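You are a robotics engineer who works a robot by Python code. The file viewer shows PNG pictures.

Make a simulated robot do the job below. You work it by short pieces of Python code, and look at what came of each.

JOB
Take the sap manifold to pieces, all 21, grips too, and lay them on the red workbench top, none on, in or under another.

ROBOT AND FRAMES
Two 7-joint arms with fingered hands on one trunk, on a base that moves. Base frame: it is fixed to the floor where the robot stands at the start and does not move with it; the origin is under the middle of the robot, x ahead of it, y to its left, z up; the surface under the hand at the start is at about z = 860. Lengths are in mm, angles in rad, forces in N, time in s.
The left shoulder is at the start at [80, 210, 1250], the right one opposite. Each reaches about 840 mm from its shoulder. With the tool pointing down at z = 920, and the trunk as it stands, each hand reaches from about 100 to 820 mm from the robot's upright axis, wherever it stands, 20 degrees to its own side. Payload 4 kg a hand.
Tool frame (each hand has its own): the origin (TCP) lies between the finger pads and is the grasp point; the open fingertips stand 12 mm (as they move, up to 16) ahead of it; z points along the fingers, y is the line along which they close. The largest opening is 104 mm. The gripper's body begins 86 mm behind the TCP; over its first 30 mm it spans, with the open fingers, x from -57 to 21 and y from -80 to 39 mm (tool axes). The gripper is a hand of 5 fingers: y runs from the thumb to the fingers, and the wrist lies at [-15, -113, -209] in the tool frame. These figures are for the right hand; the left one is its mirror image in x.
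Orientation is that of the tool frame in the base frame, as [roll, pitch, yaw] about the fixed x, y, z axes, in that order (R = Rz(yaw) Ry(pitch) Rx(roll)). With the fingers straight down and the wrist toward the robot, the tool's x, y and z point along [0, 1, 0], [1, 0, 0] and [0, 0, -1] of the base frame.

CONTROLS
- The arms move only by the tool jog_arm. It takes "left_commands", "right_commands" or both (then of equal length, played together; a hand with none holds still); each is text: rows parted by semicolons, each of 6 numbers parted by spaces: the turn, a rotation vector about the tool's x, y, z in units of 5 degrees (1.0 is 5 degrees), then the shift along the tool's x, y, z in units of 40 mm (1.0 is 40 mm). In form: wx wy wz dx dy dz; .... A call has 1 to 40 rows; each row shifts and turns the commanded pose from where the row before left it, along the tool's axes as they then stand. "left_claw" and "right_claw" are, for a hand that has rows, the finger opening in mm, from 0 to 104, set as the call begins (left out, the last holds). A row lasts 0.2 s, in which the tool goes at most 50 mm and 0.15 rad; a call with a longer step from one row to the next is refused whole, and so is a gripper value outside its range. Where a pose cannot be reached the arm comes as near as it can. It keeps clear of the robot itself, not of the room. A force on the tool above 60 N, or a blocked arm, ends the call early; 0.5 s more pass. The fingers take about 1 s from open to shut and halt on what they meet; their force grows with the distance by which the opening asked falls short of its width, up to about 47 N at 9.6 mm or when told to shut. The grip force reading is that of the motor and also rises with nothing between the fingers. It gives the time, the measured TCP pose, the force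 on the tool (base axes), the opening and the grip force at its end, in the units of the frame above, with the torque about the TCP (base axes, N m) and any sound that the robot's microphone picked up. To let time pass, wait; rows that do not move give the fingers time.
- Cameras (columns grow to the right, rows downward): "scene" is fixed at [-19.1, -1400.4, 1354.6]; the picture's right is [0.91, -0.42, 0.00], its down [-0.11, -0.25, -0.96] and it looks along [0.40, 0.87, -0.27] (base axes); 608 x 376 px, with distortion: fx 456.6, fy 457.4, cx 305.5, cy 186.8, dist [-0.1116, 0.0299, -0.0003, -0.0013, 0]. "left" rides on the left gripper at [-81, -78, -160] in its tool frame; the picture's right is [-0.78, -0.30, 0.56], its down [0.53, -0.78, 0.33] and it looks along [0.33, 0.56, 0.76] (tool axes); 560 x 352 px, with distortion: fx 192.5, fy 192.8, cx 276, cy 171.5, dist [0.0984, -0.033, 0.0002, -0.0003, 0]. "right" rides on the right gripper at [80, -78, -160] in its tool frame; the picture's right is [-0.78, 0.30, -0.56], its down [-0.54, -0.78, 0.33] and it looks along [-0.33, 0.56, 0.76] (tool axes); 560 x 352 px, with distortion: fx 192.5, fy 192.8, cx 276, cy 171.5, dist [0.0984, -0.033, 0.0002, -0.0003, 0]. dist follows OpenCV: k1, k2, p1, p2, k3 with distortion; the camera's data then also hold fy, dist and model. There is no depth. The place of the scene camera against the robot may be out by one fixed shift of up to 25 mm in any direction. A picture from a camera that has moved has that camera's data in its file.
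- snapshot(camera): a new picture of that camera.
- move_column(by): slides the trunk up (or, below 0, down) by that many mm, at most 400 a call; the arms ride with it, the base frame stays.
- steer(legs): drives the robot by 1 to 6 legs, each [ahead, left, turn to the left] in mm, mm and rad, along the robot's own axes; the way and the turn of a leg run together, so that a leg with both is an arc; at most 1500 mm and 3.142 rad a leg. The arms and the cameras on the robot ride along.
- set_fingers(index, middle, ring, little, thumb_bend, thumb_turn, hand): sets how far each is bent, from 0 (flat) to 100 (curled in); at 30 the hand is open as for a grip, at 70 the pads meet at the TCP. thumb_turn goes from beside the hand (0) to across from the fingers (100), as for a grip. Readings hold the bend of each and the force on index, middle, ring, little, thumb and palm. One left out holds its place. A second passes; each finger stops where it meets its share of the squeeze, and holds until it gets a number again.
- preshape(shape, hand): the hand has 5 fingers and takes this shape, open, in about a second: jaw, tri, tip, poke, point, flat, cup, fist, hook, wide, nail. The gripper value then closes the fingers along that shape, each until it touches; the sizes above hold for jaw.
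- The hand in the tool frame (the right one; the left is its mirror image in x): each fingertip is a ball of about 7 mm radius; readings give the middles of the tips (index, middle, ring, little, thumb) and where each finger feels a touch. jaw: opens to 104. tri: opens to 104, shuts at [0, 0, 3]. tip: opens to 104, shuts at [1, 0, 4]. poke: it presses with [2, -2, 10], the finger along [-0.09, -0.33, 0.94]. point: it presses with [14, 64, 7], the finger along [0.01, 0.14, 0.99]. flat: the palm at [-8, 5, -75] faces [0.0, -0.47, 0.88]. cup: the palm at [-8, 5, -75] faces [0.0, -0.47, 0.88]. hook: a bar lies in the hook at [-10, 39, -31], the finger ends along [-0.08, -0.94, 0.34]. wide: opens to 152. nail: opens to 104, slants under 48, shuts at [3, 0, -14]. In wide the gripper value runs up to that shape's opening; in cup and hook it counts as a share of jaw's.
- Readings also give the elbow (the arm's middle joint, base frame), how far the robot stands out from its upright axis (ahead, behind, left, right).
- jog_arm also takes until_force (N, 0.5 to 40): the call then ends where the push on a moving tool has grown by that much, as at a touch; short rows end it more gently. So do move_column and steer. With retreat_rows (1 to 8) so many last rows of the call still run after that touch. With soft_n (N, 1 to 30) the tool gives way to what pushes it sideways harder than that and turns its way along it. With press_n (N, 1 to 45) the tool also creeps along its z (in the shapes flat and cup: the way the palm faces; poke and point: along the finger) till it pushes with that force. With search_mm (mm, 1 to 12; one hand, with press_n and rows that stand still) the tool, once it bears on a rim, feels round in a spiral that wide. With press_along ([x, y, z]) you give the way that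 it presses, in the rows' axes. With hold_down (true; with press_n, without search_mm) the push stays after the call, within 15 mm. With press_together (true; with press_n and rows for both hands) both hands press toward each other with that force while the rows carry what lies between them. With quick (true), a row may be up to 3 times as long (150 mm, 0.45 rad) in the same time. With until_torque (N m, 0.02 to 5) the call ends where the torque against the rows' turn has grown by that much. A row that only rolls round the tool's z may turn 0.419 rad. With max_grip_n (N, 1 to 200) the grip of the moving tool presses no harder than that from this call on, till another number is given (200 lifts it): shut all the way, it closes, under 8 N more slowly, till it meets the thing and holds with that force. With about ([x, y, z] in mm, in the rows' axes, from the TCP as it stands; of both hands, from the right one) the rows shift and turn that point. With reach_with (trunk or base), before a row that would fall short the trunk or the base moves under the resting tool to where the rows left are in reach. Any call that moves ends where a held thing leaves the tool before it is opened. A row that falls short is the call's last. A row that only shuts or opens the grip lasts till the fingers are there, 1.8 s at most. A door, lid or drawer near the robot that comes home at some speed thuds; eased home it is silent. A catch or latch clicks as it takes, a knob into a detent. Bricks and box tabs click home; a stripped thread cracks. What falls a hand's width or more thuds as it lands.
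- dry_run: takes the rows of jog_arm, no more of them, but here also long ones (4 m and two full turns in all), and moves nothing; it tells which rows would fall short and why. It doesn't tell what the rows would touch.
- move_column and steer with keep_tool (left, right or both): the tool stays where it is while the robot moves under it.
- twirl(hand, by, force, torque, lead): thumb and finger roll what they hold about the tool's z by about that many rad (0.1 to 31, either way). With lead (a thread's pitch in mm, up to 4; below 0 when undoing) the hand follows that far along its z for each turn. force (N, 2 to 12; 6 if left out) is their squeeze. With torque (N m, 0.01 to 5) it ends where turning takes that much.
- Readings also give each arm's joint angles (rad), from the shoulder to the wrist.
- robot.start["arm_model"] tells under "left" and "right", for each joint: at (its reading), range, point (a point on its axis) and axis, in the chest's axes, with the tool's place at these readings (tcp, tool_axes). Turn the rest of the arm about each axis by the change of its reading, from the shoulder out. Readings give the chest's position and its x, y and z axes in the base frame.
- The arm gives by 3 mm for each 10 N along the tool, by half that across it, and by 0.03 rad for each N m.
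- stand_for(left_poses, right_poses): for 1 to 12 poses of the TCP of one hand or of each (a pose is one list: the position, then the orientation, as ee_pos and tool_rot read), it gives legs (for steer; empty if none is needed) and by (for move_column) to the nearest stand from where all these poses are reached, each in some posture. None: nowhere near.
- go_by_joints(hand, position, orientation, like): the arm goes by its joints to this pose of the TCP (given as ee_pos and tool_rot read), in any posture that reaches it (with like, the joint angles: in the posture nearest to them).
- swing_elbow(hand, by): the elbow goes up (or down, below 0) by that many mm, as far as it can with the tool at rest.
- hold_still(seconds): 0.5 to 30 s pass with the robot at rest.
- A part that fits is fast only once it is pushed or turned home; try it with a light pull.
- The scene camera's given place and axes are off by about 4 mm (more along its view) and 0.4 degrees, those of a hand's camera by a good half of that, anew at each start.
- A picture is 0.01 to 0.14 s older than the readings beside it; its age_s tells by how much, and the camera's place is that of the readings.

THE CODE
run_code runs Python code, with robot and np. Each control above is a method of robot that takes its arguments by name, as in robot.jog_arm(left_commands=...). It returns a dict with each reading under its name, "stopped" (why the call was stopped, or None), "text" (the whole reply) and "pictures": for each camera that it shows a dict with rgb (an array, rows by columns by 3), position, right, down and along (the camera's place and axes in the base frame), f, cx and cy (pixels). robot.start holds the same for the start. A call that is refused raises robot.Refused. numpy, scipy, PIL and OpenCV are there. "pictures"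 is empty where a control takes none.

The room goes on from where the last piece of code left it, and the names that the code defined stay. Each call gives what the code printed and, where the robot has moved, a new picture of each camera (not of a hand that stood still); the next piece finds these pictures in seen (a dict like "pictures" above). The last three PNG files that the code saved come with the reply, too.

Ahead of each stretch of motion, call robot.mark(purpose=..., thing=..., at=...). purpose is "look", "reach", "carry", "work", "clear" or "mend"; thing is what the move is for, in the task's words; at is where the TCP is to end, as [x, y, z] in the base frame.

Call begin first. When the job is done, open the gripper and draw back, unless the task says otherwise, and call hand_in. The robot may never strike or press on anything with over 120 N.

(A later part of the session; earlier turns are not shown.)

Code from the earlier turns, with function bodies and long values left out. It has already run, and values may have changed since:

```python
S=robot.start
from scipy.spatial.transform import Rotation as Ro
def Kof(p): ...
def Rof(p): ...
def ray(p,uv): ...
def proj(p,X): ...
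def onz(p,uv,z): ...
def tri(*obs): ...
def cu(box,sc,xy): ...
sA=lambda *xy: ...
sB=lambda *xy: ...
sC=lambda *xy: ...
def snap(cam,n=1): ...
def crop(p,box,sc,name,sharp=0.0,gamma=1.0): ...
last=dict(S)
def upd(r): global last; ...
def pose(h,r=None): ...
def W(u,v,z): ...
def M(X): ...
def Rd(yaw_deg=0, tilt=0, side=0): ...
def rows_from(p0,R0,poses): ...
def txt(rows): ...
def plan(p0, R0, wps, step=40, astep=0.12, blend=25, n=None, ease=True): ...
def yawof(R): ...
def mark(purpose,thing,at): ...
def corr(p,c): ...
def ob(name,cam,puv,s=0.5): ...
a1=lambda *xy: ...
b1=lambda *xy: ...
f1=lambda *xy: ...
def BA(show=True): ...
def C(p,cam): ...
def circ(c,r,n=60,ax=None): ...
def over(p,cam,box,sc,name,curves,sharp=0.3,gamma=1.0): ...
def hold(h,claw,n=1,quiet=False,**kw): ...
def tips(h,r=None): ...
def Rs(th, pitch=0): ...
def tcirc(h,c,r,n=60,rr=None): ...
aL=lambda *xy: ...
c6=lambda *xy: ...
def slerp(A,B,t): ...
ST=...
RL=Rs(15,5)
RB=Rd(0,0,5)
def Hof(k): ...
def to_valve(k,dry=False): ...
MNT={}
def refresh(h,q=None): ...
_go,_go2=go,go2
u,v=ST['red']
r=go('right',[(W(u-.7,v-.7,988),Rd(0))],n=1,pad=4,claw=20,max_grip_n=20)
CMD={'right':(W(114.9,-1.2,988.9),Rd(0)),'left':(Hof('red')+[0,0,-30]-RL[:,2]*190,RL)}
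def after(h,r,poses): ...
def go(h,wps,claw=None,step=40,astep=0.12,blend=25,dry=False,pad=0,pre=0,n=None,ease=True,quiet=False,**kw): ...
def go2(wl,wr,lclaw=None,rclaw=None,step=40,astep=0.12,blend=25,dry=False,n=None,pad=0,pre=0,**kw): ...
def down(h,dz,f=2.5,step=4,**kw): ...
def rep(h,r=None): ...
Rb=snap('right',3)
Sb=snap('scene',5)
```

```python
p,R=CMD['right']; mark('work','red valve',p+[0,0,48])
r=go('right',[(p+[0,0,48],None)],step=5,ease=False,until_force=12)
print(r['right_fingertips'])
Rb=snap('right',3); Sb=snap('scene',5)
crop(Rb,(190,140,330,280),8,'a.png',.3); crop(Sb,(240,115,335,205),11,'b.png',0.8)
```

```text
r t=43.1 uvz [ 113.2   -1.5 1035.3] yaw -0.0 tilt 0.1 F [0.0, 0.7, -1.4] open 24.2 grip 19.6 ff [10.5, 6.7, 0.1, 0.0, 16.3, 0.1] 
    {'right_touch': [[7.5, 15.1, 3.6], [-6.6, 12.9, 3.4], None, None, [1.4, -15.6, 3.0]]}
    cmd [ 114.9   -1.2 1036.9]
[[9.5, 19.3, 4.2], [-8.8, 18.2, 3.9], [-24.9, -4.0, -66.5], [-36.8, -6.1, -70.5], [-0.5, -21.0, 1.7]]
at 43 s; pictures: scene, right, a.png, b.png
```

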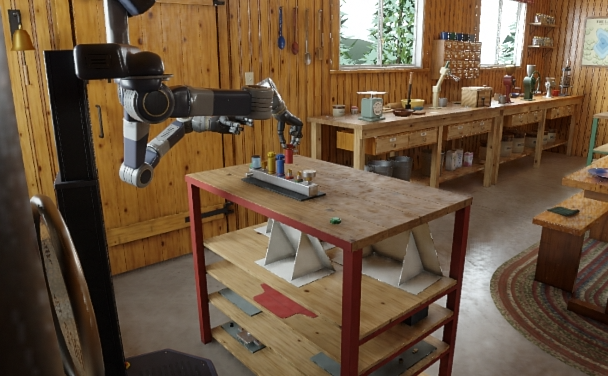

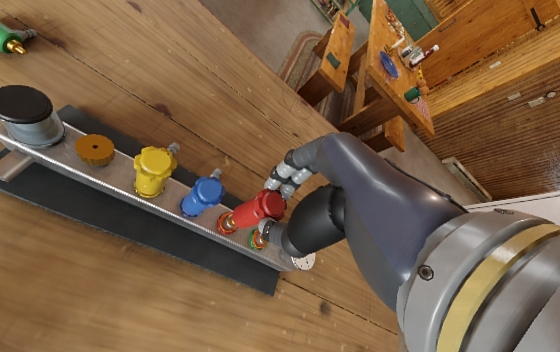

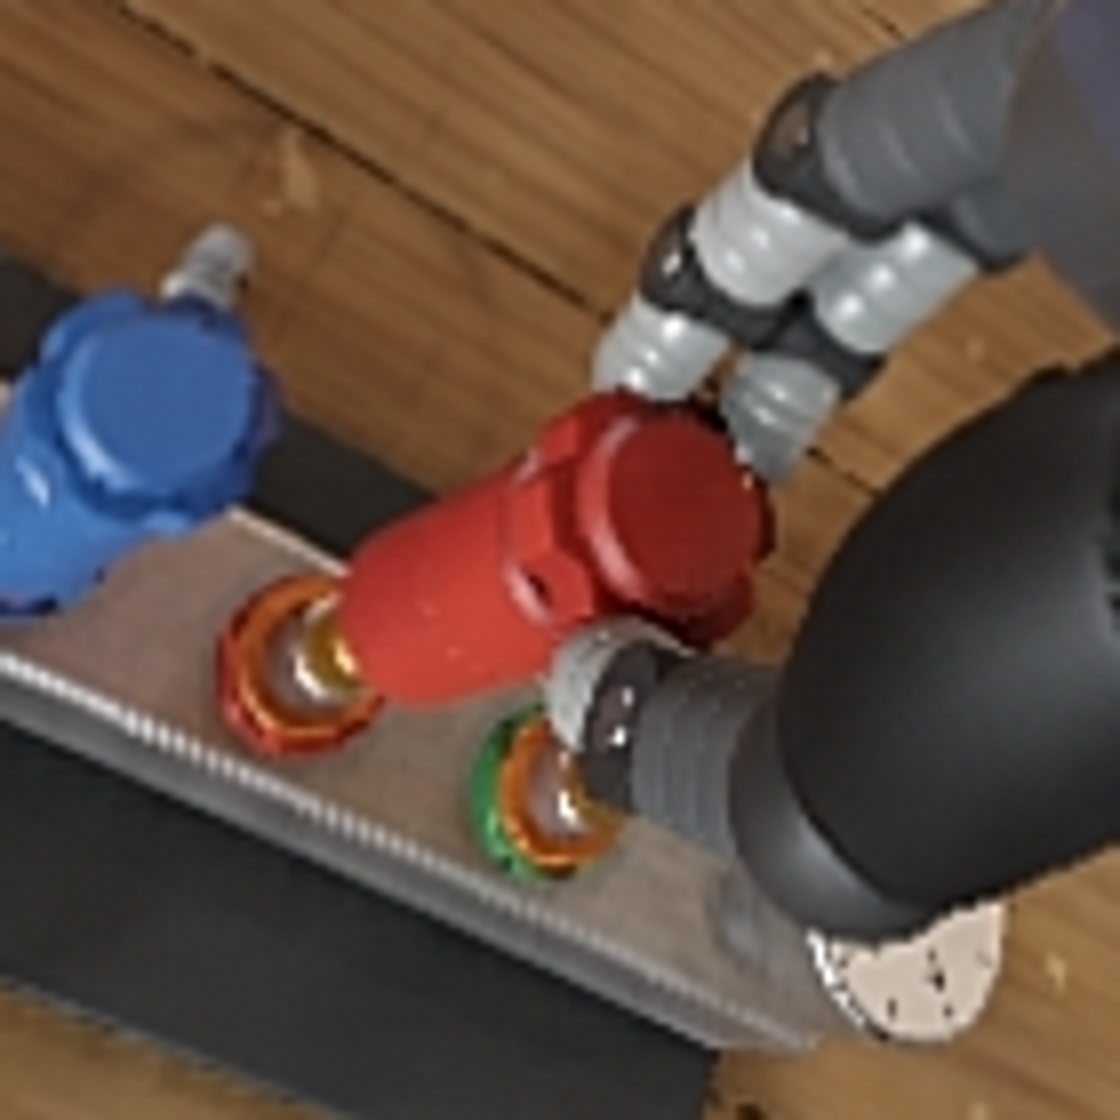

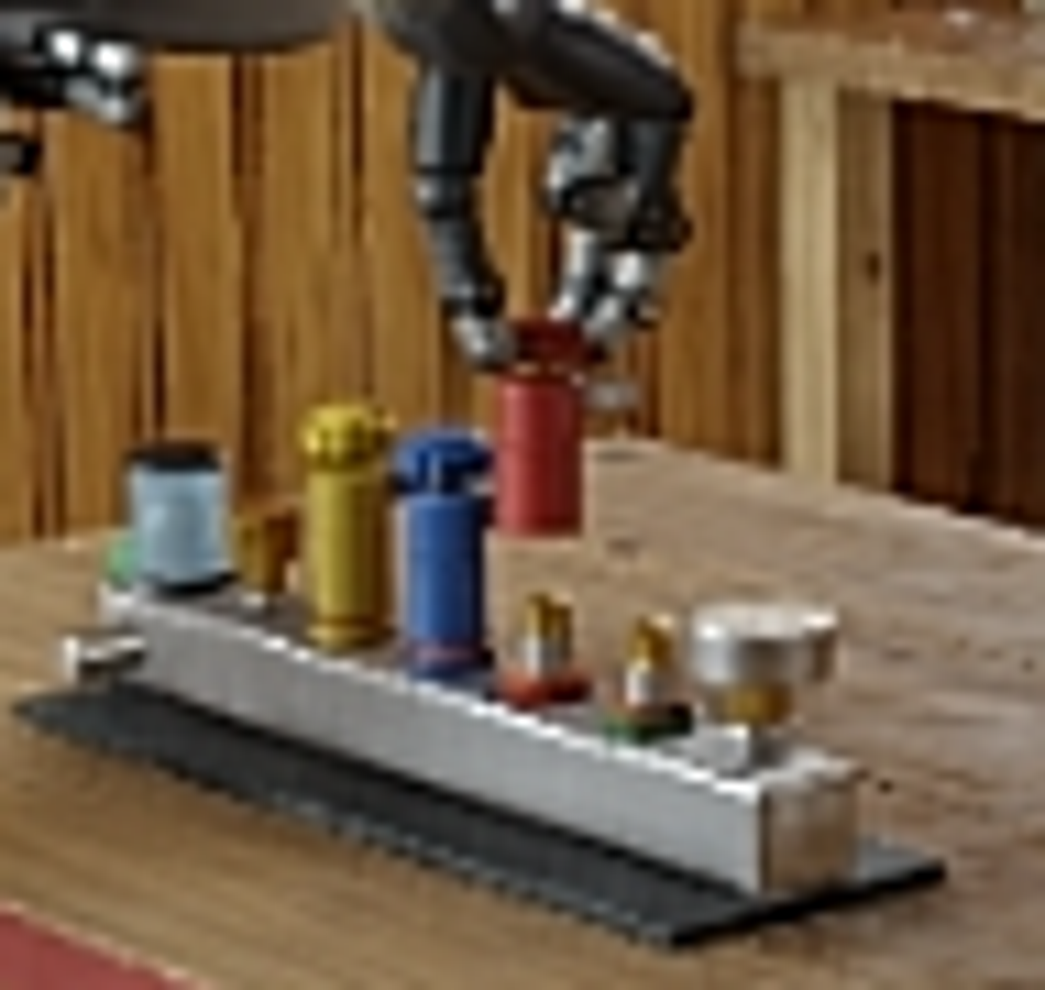

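```python
def play(ps,claws={},dry=False,**kw):
    n=max(len(x) for x in ps.values()); ps={h:x+[x[-1]]*(n-len(x)) for h,x in ps.items()}
    a={h+'_commands':txt(rows_from(*CMD[h],ps[h])) for h in ps}
    if dry:
        r=robot.dry_run(**a); print(n,r['text']); return r
    for h,c in claws.items(): a[h+'_claw']=float(c)
    r=upd(robot.jog_arm(**a,**kw))
    for h in ps: after(h,r,ps[h]); rep(h,r); print('    cmd',M(CMD[h][0]))
    return r
def handover(k,off=(-2,-1,49),dry=False):
    H=Hof(k); g=H+Rd(0)@np.array(off,float)
    ps={'right':plan(*CMD['right'],[(H,Rd(0))],step=30),'left':plan(*CMD['left'],[(g-RL[:,2]*70,RL),(g,RL)],step=28)}
    if not dry: mark('reach',k+' valve body',g)
    return play(ps,dry=dry)
r=handover('red',dry=True)
if 'every row is in reach' in r['text']:
    r=handover('red'); print(r['left_joint angles'],r['left_elbow'])
    Lb=snap('left',3); Rb=snap('right',3)
    cv=[(np.array([pose('left')[0]+pose('left')[1]@np.array([x,0,3]) for x in(-25,25)]),'cyan')]
    over(Lb,'left',(220,130,380,280),7,'a.png',cv,1.0); over(Rb,'right',(190,140,330,280),8,'b.png',cv)
```

```text
8 every row is in reach
left fingertips at the last pose, as now bent (base frame): [[614.0, 161.0, 1080.0], [614.0, 163.0, 1062.0], [545.0, 193.0, 1051.0], [540.0, 198.0, 1041.0], [549.0, 124.0, 1071.0]]
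right fingertips at the last pose, as now bent (base frame): [[597.0, 162.0, 1116.0], [601.0, 144.0, 1116.0], [584.0, 123.0, 1186.0], [586.0, 110.0, 1191.0], [561.0, 142.0, 1118.0]]
r t=45.9 uvz [ 113.3  -30.4 1120.1] yaw -0.0 tilt 0.1 F [0.1, -0.1, -0.3] open 22.6 grip 15.4 ff [10.2, 6.4, 0.0, 0.0, 15.3, 0.0] 
    {'right_touch': [[8.1, 14.9, 3.3], [-7.3, 13.3, 3.1], None, None, [2.4, -16.0, 2.7]]}
    cmd [ 113.  -30. 1120.]
l t=45.9 uvz [ 111.3  -31.2 1071.2] yaw 14.7 tilt 84.9 F [-0.3, -1.4, -1.0] open 58.9 grip 0.1 ff [0.1, 0.0, 0.1, 0.0, 0.0, 0.0] 
    cmd [ 111.  -31. 1071.]
[1.096, 0.269, -1.052, 1.784, 1.004, -0.545, 0.812] [97.2, 280.6, 959.9]
at 46 s; pictures: scene, right, left, a.png, b.png
```

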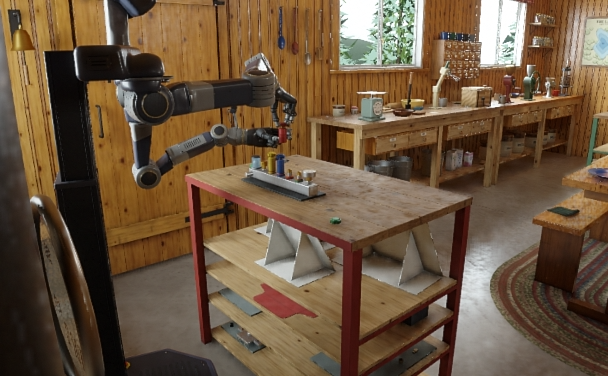

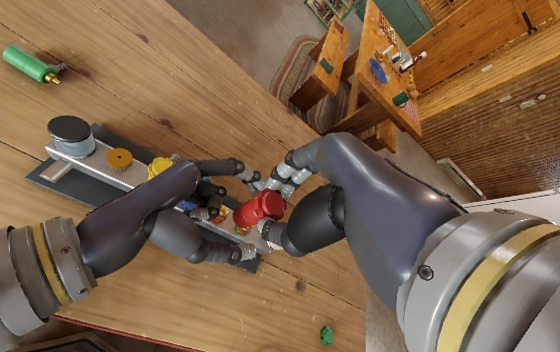

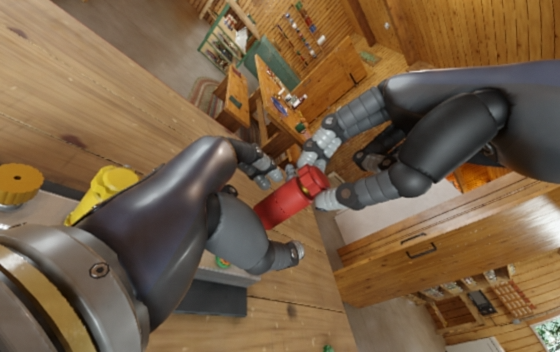

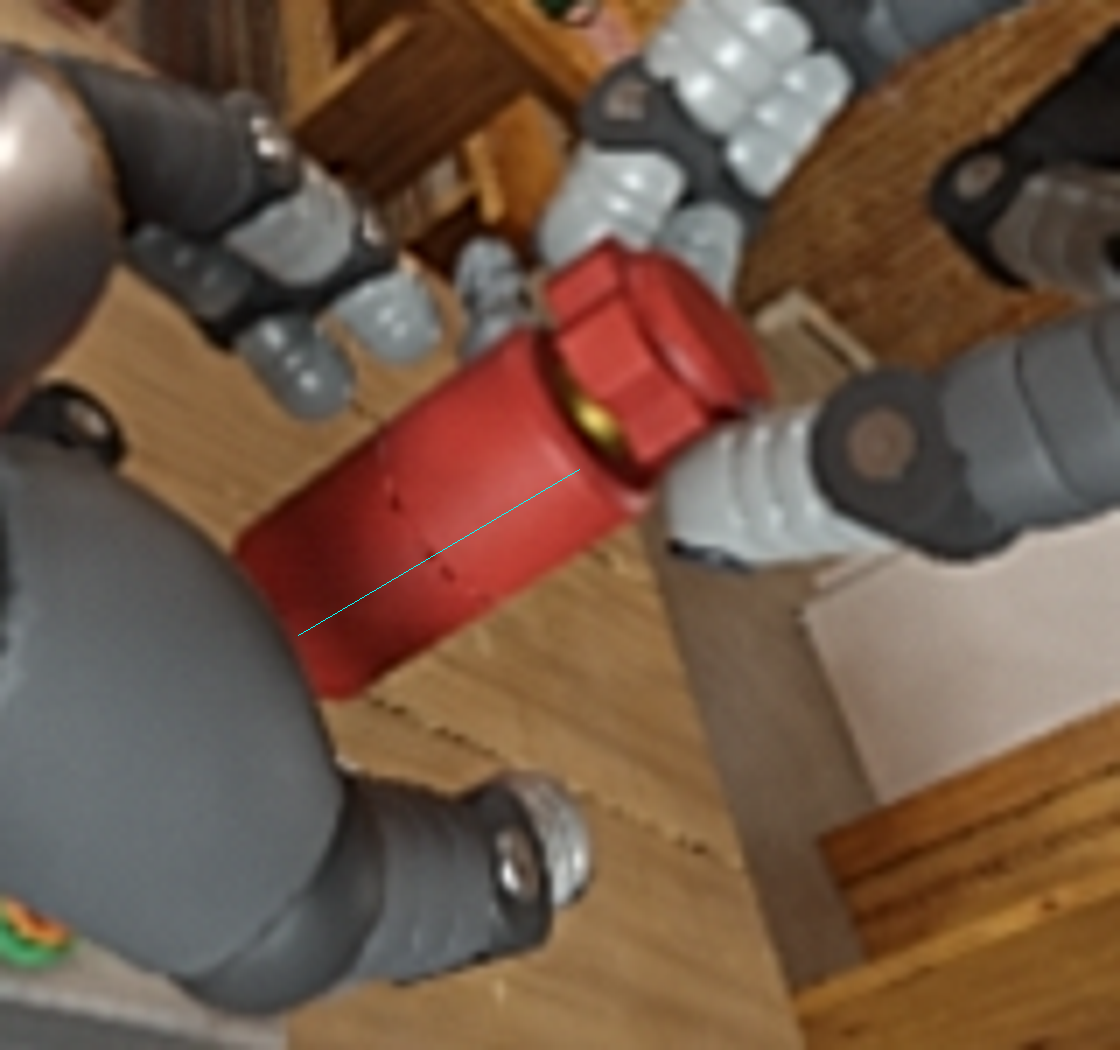

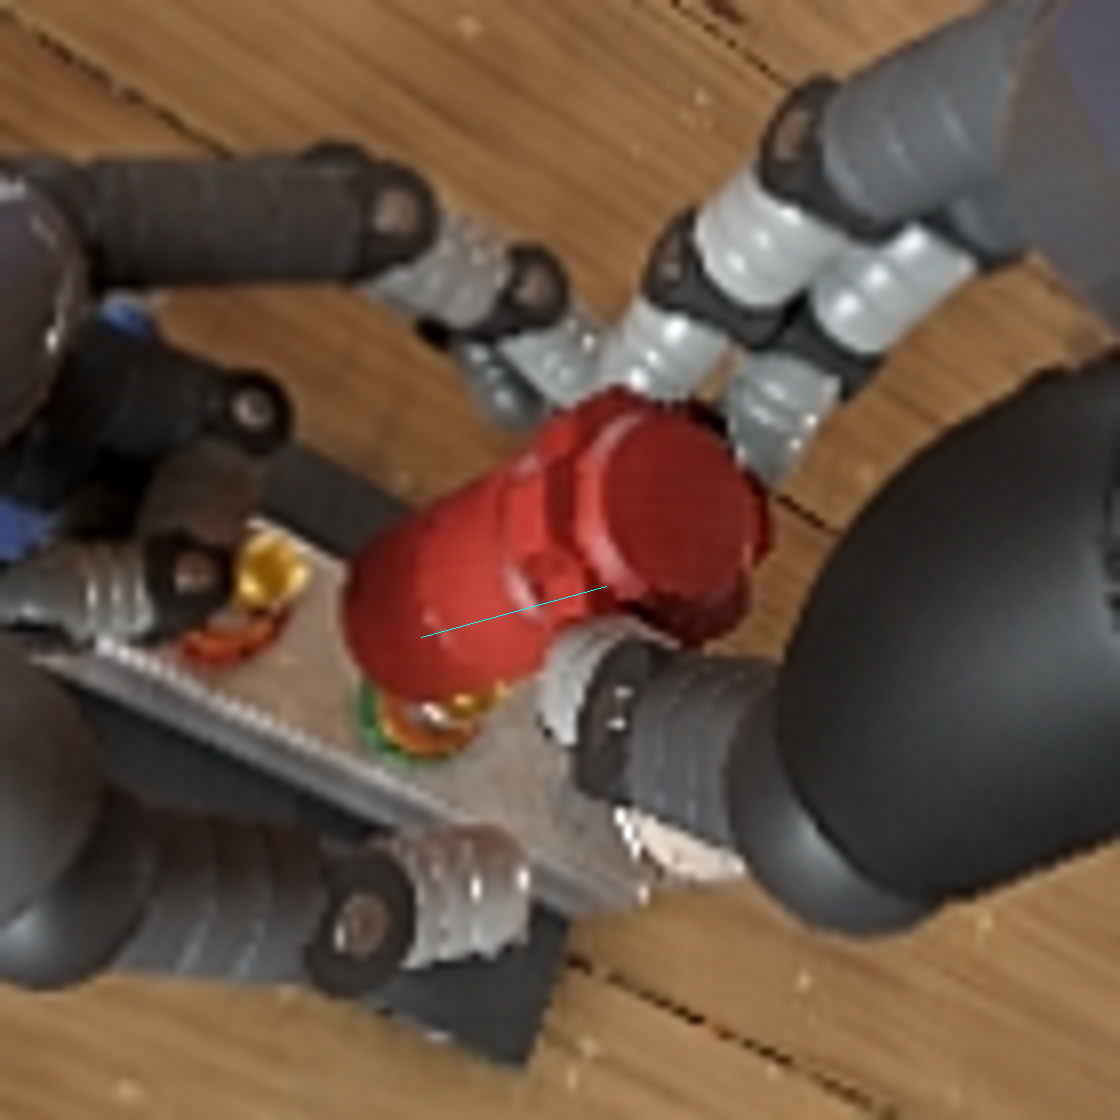

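```python
r=hold('left',0,max_grip_n=28); rep('right')
p,R=CMD['right']; mark('work','red valve grip',p+[0,0,24])
r=go('right',[(p+[0,0,24],None)],n=7,ease=False,until_force=18)
print(r['right_fingertips']); rep('left'); print(r['left_fingertips'])
Lb=snap('left',3); Rb=snap('right',3)
crop(Lb,(220,120,390,280),6,'a.png',1.0); crop(Rb,(190,140,330,280),7,'b.png',.3)
```

```text
l t=48.2 uvz [ 110.3  -31.6 1070.1] yaw 14.8 tilt 84.9 F [0.31, -0.19, -0.21] open 20.2 grip 28.2 ff [11.6, 11.0, 0.0, 0.0, 24.1, 0.0] 
    {'left_touch': [[-7.6, 14.1, -0.6], [8.4, 12.8, 0.5], None, None, [-0.8, -10.9, 1.6]]}
r t=48.2 uvz [ 113.3  -30.5 1120.3] yaw -0.1 tilt 0.1 F [-0.7, 0.8, -0.4] open 24.1 grip 19.9 ff [10.8, 7.5, 0.1, 0.0, 17.4, 0.0] 
r t=50.0 uvz [ 112.3  -30.2 1143.9] yaw -0.3 tilt 0.1 F [0.6, 0.6, 0.0] open 24.4 grip 20.5 ff [11.5, 6.7, 0.1, 0.0, 17.2, 0.1] 
    {'right_touch': [[8.3, 15.1, 4.4], [-7.1, 12.9, 2.5], None, None, [1.3, -15.8, 2.3]], 'heard': 'pop'}
    cmd [ 113.  -30. 1144.]
[[9.5, 19.3, 4.2], [-9.2, 17.5, 3.1], [-24.9, -4.0, -66.5], [-36.8, -6.1, -70.5], [0.4, -21.0, 1.1]]
l t=50.0 uvz [ 111.1  -31.3 1070.9] yaw 14.9 tilt 85.0 F [0.0, -0.9, -0.3] open 16.9 grip 28.4 ff [11.2, 12.4, 0.0, 0.0, 24.2, 0.1] 
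[[-8.5, 14.6, 2.7], [6.4, 15.3, 2.6], [25.0, -4.2, -65.0], [37.7, -6.6, -70.3], [0.4, -14.8, 2.5]]
at 50 s; pictures: scene, right, left, a.png, b.png
```

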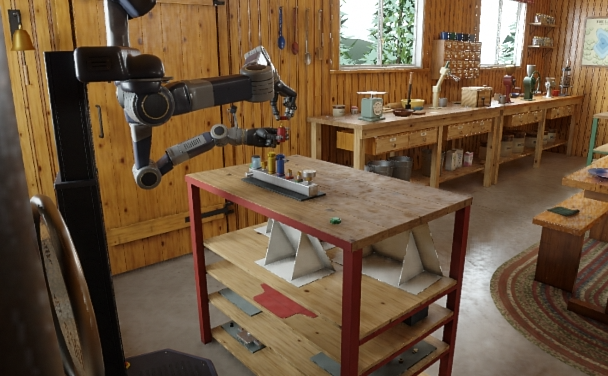

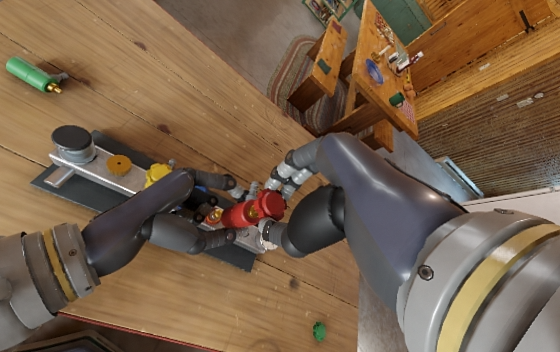

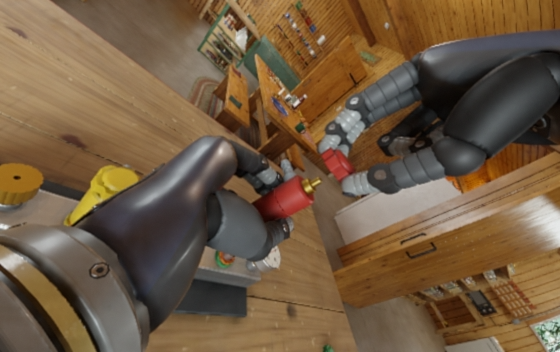

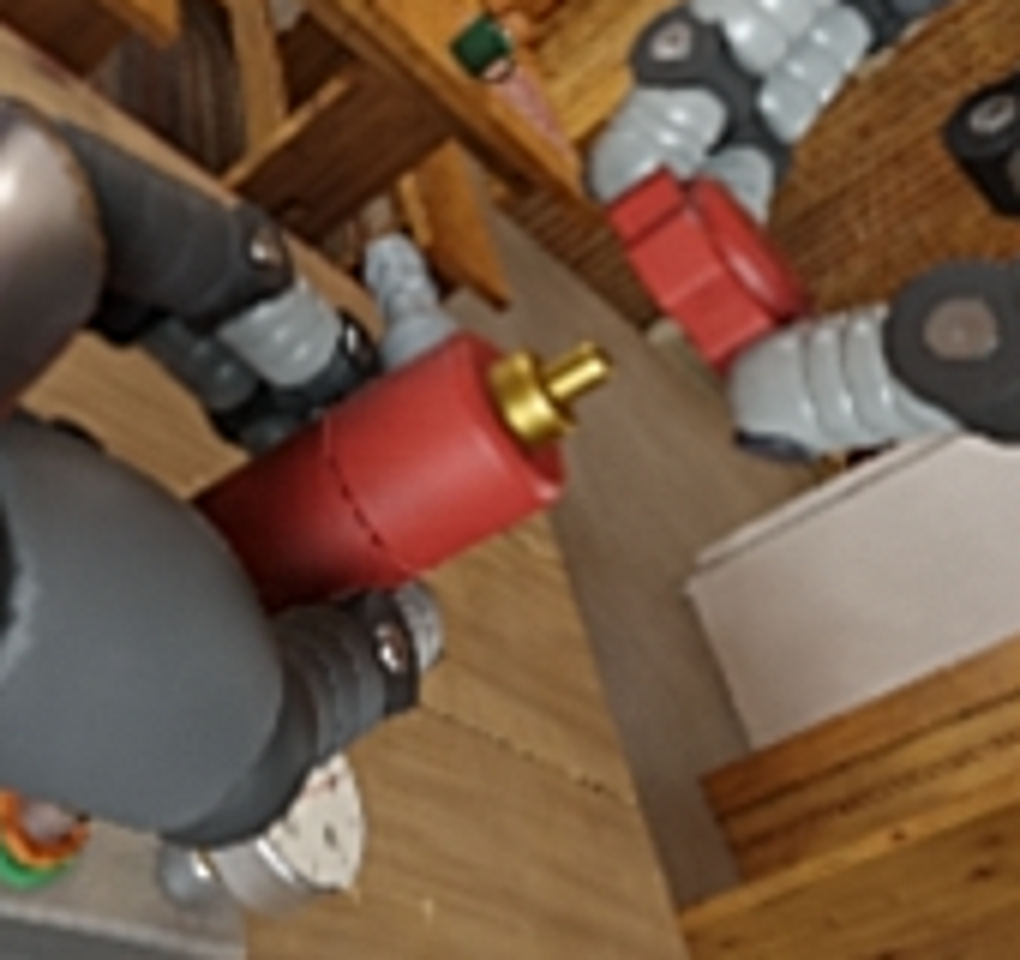

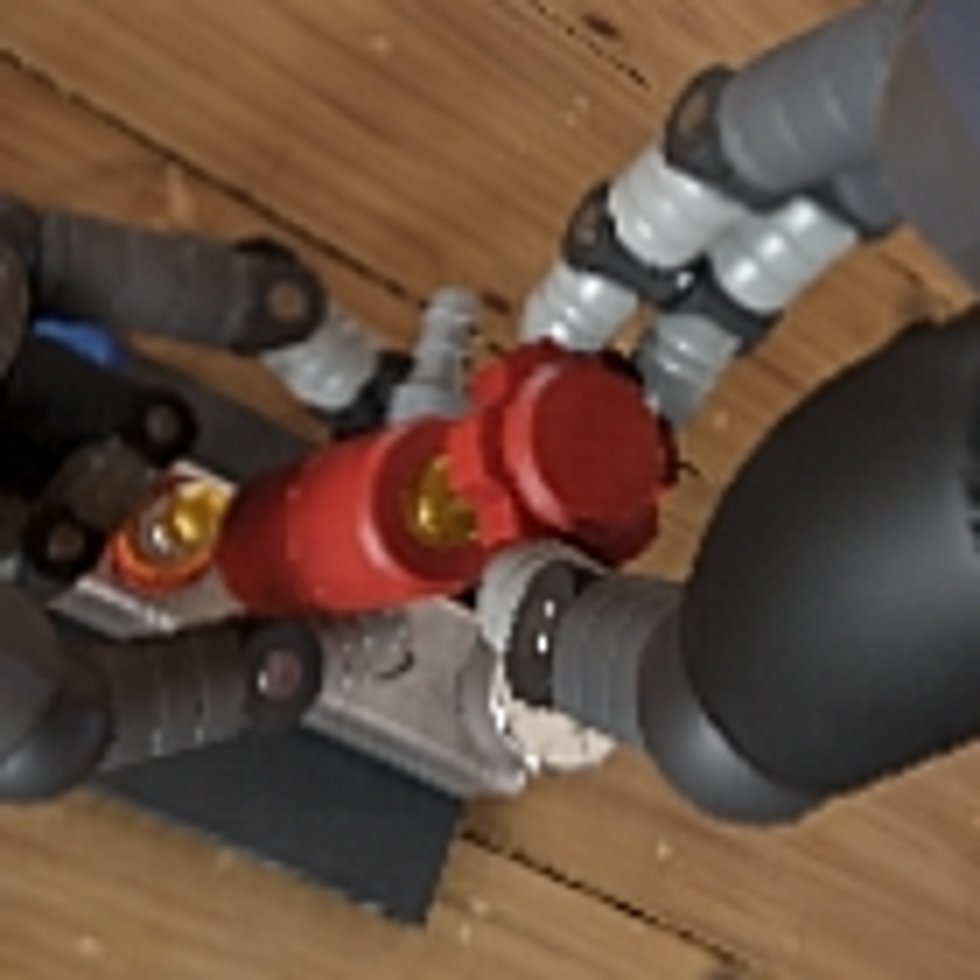

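```python
def lay_pair(k,gr,bd,dry=False):
    ml=M(CMD['left'][0]); mr=M(CMD['right'][0])
    wl=[(W((ml[0]+bd[0])/2+30,(ml[1]+bd[1])/2-20,1085),slerp(RL,RB,.55)),(W(*bd,985),RB),(W(*bd,890),RB)]
    wr=[(W((mr[0]+gr[0])/2-30,-95,1060),Rd(0)),(W(*gr,945),Rd(0)),(W(*gr,885),Rd(0))]
    if not dry: mark('carry',k+' grip and '+k+' valve body',W(*gr,871))
    r=go2(wl,wr,step=40,dry=dry)
    return r
def set_pair(k):
    mark('carry',k+' grip',CMD['right'][0]-[0,0,14]); r=down('right',18,step=3.5); print(tips('right')[[0,1,4]])
    mark('carry',k+' valve body',CMD['left'][0]-[0,0,16]); r=down('left',24,step=3.5); print(tips('left')[[0,1,4]])
r=lay_pair('red',(-190,-116),(480,18),True)
if 'every row is in reach' in r['text']:
    r=lay_pair('red',(-190,-116),(480,18))
    if not r['stopped']: set_pair('red')
```

```text
17 every row is in reach
left fingertips at the last pose, as now bent (base frame): [[544.0, 511.0, 886.0], [540.0, 526.0, 888.0], [518.0, 532.0, 957.0], [514.0, 543.0, 963.0], [513.0, 511.0, 888.0]]
right fingertips at the last pose, as now bent (base frame): [[596.0, -153.0, 881.0], [599.0, -171.0, 882.0], [583.0, -192.0, 951.0], [585.0, -204.0, 956.0], [560.0, -173.0, 883.0]]
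l t=54.0 uvz [478.6  17.7 888.5] yaw -0.2 tilt 5.1 F [0.7, 0.5, -0.8] open 16.7 grip 27.7 ff [12.2, 10.9, 0.0, 0.0, 22.8, 0.0] 
    {'left_touch': [[-8.3, 12.0, 0.8], [11.4, 10.0, 1.1], None, None, [0.0, -10.4, 0.0]]}
    cmd [480.  18. 890.]
r t=54.0 uvz [-190.7 -118.6  886.5] yaw -0.3 tilt 0.1 F [0.5, -0.3, 0.4] open 24.4 grip 20.0 ff [11.7, 6.5, 0.1, 0.0, 16.9, 0.0] 
    {'right_touch': [[7.6, 15.4, 5.1], [-7.2, 13.3, 2.9], None, None, [1.1, -15.8, 2.4]]}
    cmd [-190. -116.  885.]
r t=55.4 uvz [-190.2 -117.9  876. ] yaw -0.3 tilt 0.1 F [-0.3, -0.5, -0.2] open 24.4 grip 19.9 ff [11.7, 6.5, 0.0, 0.1, 16.9, 0.2] STOP: stopped in row 5 (left hand): the held thing left the tool; the commanded pose is now the measured one
    {'right_touch': [[9.2, 14.7, 4.2], [-6.8, 13.2, 3.4], None, None, [0.9, -15.0, 1.8]], 'heard': 'thud'}
    cmd [-190. -116.  876.]
[[-180.8  -98.6  871.8]
 [-199.4 -100.4  872.1]
 [-191.6 -139.   874.2]]
l t=57.4 uvz [479.4  18.6 872.2] yaw -0.1 tilt 5.0 F [0.7, -0.1, 0.0] open 0.0 grip 28.0 ff [0.1, 0.0, 0.0, 0.1, 0.1, 0.0] STOP: stopped in row 7 (left hand): the force on the tool changed by as much as was asked; the commanded pose now li
    cmd [480.   18.  872.2]
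[[472.5  22.3 867.8]
 [488.4  19.4 870.5]
 [479.7  19.3 871.4]]
at 57 s; pictures: scene, right, left
```

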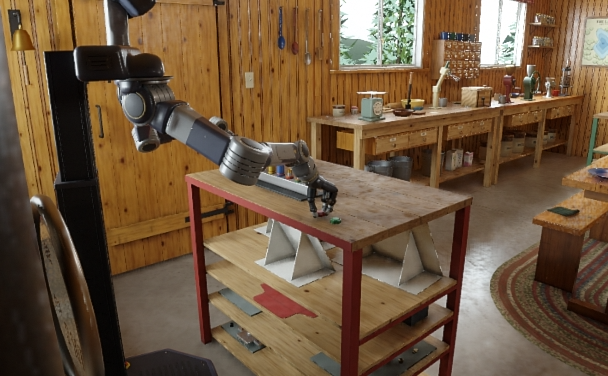

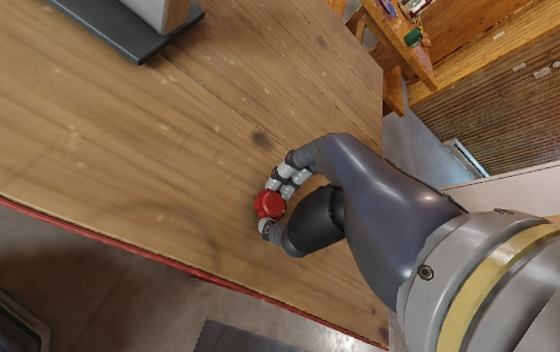

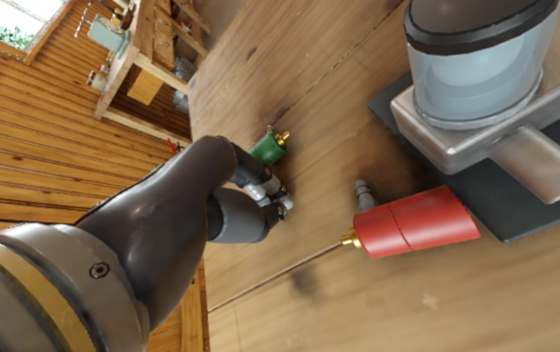

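```python
Lc=snap('left',4); Sc=snap('scene',5)
crop(Lc,(320,140,520,280),6.5,'a.png',1.0); crop(Sc,(190,135,330,215),9,'b.png',.8)
q=C(Lc,'left')
for uv,z in [((343,241),874),((358,235),874),((463,213),874),((360,185),866),((503,241),865),((369,102),865)]: print(uv,M(onz(q,uv,z)))
print(last['left_fingertips'])
```

```text
(343, 241) [435.  -30.4 874. ]
(358, 235) [423.5 -31.  874. ]
(463, 213) [369.8 -42.1 874. ]
(360, 185) [405.2   1.  866. ]
(503, 241) [364.4 -58.9 865. ]
(369, 102) [362.9  59.7 865. ]
[[-7.3, 3.7, 3.8], [8.8, 0.8, 2.5], [24.4, -5.1, -66.8], [37.8, -6.0, -70.9], [0.2, 0.7, 0.8]]
at 57 s; pictures: a.png, b.png
```

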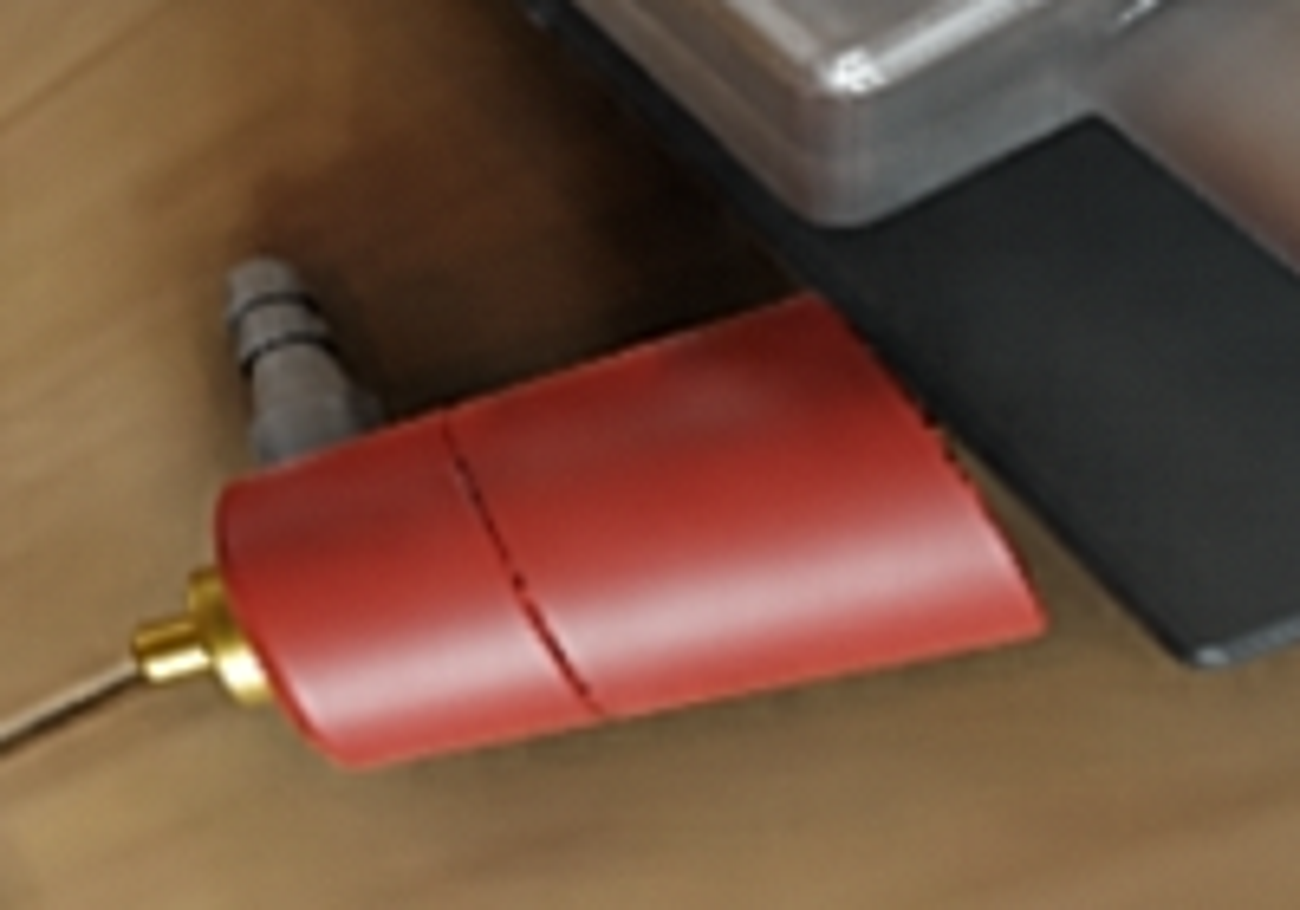

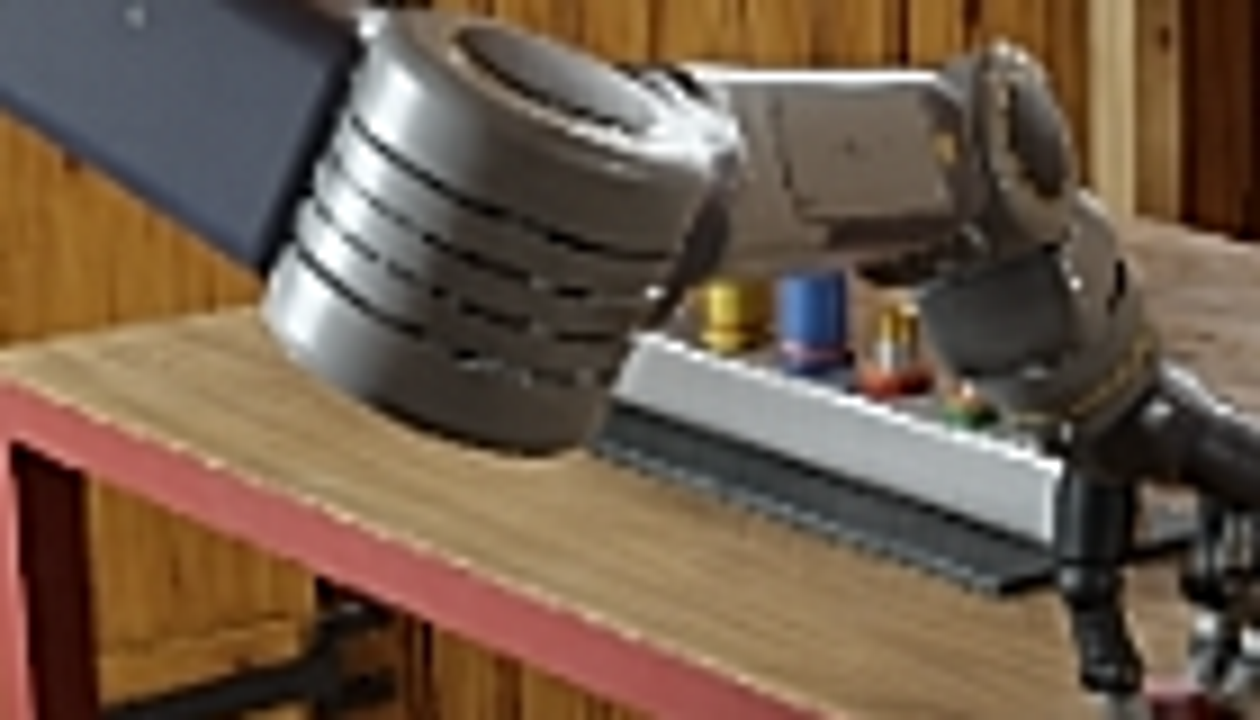

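```python
CMD['right']=(pose('right')[0],Rd(0))
mark('carry','red grip',CMD['right'][0]-[0,0,5]); r=down('right',10,step=2.5); print(tips('right')[[0,1,4]])
mark('clear','red grip',CMD['right'][0]+[0,0,50])
r=hold('right',44)
def to_valve(k,dry=False,lift=True):
    u,v=ST[k]; H=Hof(k); pl,Rl=CMD['left']; pr,Rr=CMD['right']; m=M(pr); ml=M(pl)
    wait=H+[0,0,-30]-RL[:,2]*170
    wl=[(pl+[0,0,90],Rl),(W(ml[0]-15,(ml[1]-60)/2,1060),slerp(Rl,RL,.35)),(wait,RL)]
    wr=[(pr+[0,0,70],Rr),(W(m[0]+110,m[1]+25,1025),Rd(0)),(W(u-.5,v,1045),Rd(0)),(W(u-.5,v,988),Rd(0))]
    if not dry: mark('reach',k+' valve grip',W(u,v,988))
    return go2(wl,wr,lclaw=60,rclaw=54,dry=dry,blend=30)
r=to_valve('blue',True)
if 'every row is in reach' in r['text']:
    r=to_valve('blue'); print(r['left_joint angles'],r['left_elbow'])
    Ra=snap('right',3); La=snap('left',3)
    u,v=ST['blue']; cv=[(circ(W(u,v,993),12),'white'),(tcirc('right',(0.5,0,-5),12),'cyan')]
    over(Ra,'right',(190,140,330,280),8,'a.png',cv)
```

```text
r t=58.8 uvz [-190.4 -118.2  872.7] yaw -0.3 tilt 0.1 F [0.0, 0.0, 0.0] open 24.0 grip 18.4 ff [11.9, 6.3, 0.1, 0.1, 16.6, 0.1] STOP: stopped in row 5 (right hand): the force on the tool changed by as much as was asked; the commanded pose now l
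    {'right_touch': [[7.8, 14.4, 4.5], [-6.6, 12.5, 3.6], None, None, [0.5, -16.9, 2.0]]}
    cmd [-190.3 -117.8  872.7]
[[-181.2 -100.6  868.6]
 [-199.8 -101.3  870.4]
 [-191.1 -139.4  870.7]]
r t=60.3 uvz [-190.3 -118.3  872.9] yaw -0.3 tilt 0.1 F [-0.11, 0.09, 0.26] open 44.2 grip 0.0 ff [0.1, 0.0, 0.1, 0.1, 0.0, 0.0] 
17 every row is in reach
left fingertips at the last pose, as now bent (base frame): [[486.0, 345.0, 1113.0], [481.0, 347.0, 1097.0], [442.0, 404.0, 1087.0], [437.0, 408.0, 1075.0], [481.0, 347.0, 1106.0]]
right fingertips at the last pose, as now bent (base frame): [[622.0, 227.0, 983.0], [627.0, 210.0, 983.0], [596.0, 185.0, 1045.0], [598.0, 174.0, 1050.0], [568.0, 203.0, 984.0]]
l t=64.8 uvz [ 332.1  -72.4 1106.7] yaw 14.8 tilt 84.9 F [0.1, 0.0, 0.1] open 61.2 grip 0.0 ff [0.0, 0.1, 0.1, 0.0, 0.0, 0.0] 
    cmd [ 332.6  -73.8 1104.8]
r t=64.8 uvz [168.4   2.6 986.4] yaw -0.3 tilt 0.1 F [0.4, -0.4, -0.1] open 52.8 grip 0.0 ff [0.0, 0.0, 0.0, 0.1, 0.1, 0.0] 
    cmd [168.5  -0.7 988. ]
[1.585, 0.384, -0.813, 1.756, 1.578, -1.15, 0.466] [63.0, 307.7, 969.9]
at 65 s; pictures: scene, right, left, a.png
```

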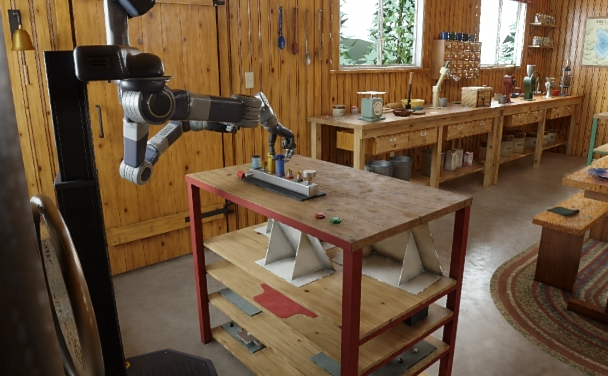

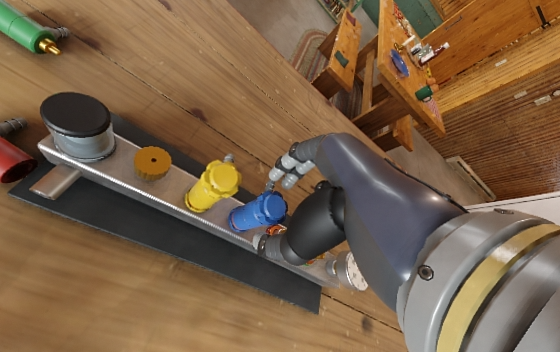

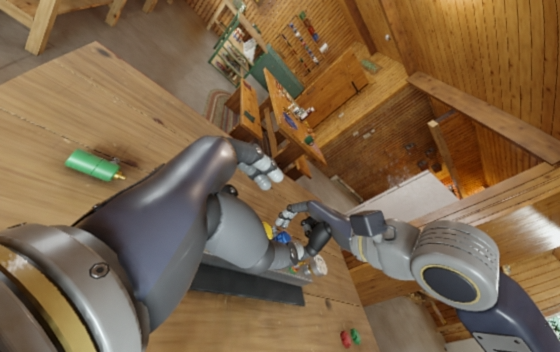

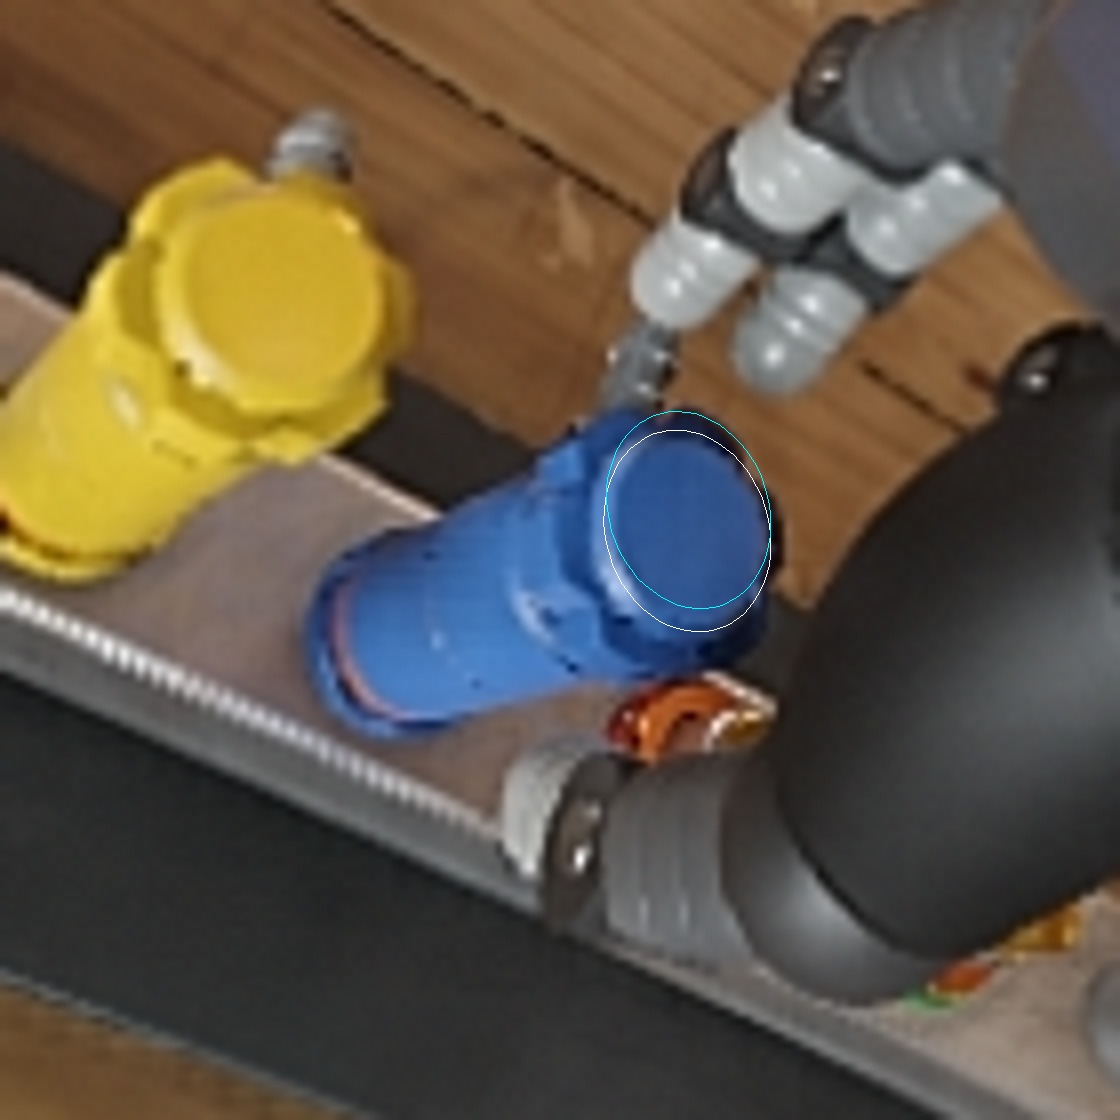

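```python
CMD['right']=(W(169,1.6,987.5),Rd(-0.3))
u,v=ST['blue']
r=go('right',[(W(u-.3,v,988),Rd(0))],n=1,pad=3,claw=20,max_grip_n=20)
print(r['right_fingertips'])
if r['right_opening']>19 and min(np.array(r['right_finger forces'])[[0,1,4]])>2:
    p,R=CMD['right']; mark('work','blue valve',p+[0,0,48])
    r=go('right',[(p+[0,0,48],None)],step=5,ease=False,until_force=12)
    print(r['right_fingertips'])
Rb=snap('right',3); Sb=snap('scene',5)
cv=[(tcirc('right',(0,0,-5),12),'white'),(tcirc('right',(0,0,16),14),'cyan'),(tcirc('right',(0,0,67),14),'magenta')]
over(Rb,'right',(190,140,330,280),8,'a.png',cv); over(Sb,'scene',(250,120,320,200),12,'b.png',cv,0.8)
```

```text
r t=66.0 uvz [167.7  -1.8 986.2] yaw -0.2 tilt 0.1 F [-0.99, -0.23, 0.13] open 29.2 grip 14.5 ff [3.9, 3.1, 0.0, 0.0, 8.0, 0.0] 
    {'right_touch': [[6.5, 14.5, 2.9], [-7.6, 12.9, 3.3], None, None, [1.3, -16.7, 1.6]]}
    cmd [168.7  -0.7 988. ]
[[8.6, 19.7, 2.8], [-8.6, 17.8, 2.6], [-25.2, -6.7, -59.5], [-36.2, -7.7, -65.0], [-0.7, -22.1, 2.0]]
r t=68.6 uvz [ 166.8   -2.  1034.8] yaw 0.0 tilt 0.1 F [0.1, 0.3, 0.2] open 23.7 grip 17.8 ff [9.6, 7.6, 0.0, 0.0, 15.2, 0.1] 
    {'right_touch': [[6.5, 15.2, 3.6], [-7.0, 12.8, 2.5], None, None, [1.1, -16.4, 2.6]], 'heard': 'pop'}
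    cmd [ 168.7   -0.7 1036. ]
[[9.4, 19.5, 3.6], [-8.6, 17.4, 2.9], [-25.5, -3.9, -66.3], [-37.3, -6.2, -69.9], [-0.2, -21.7, 3.5]]
at 69 s; pictures: scene, right, a.png, b.png
```

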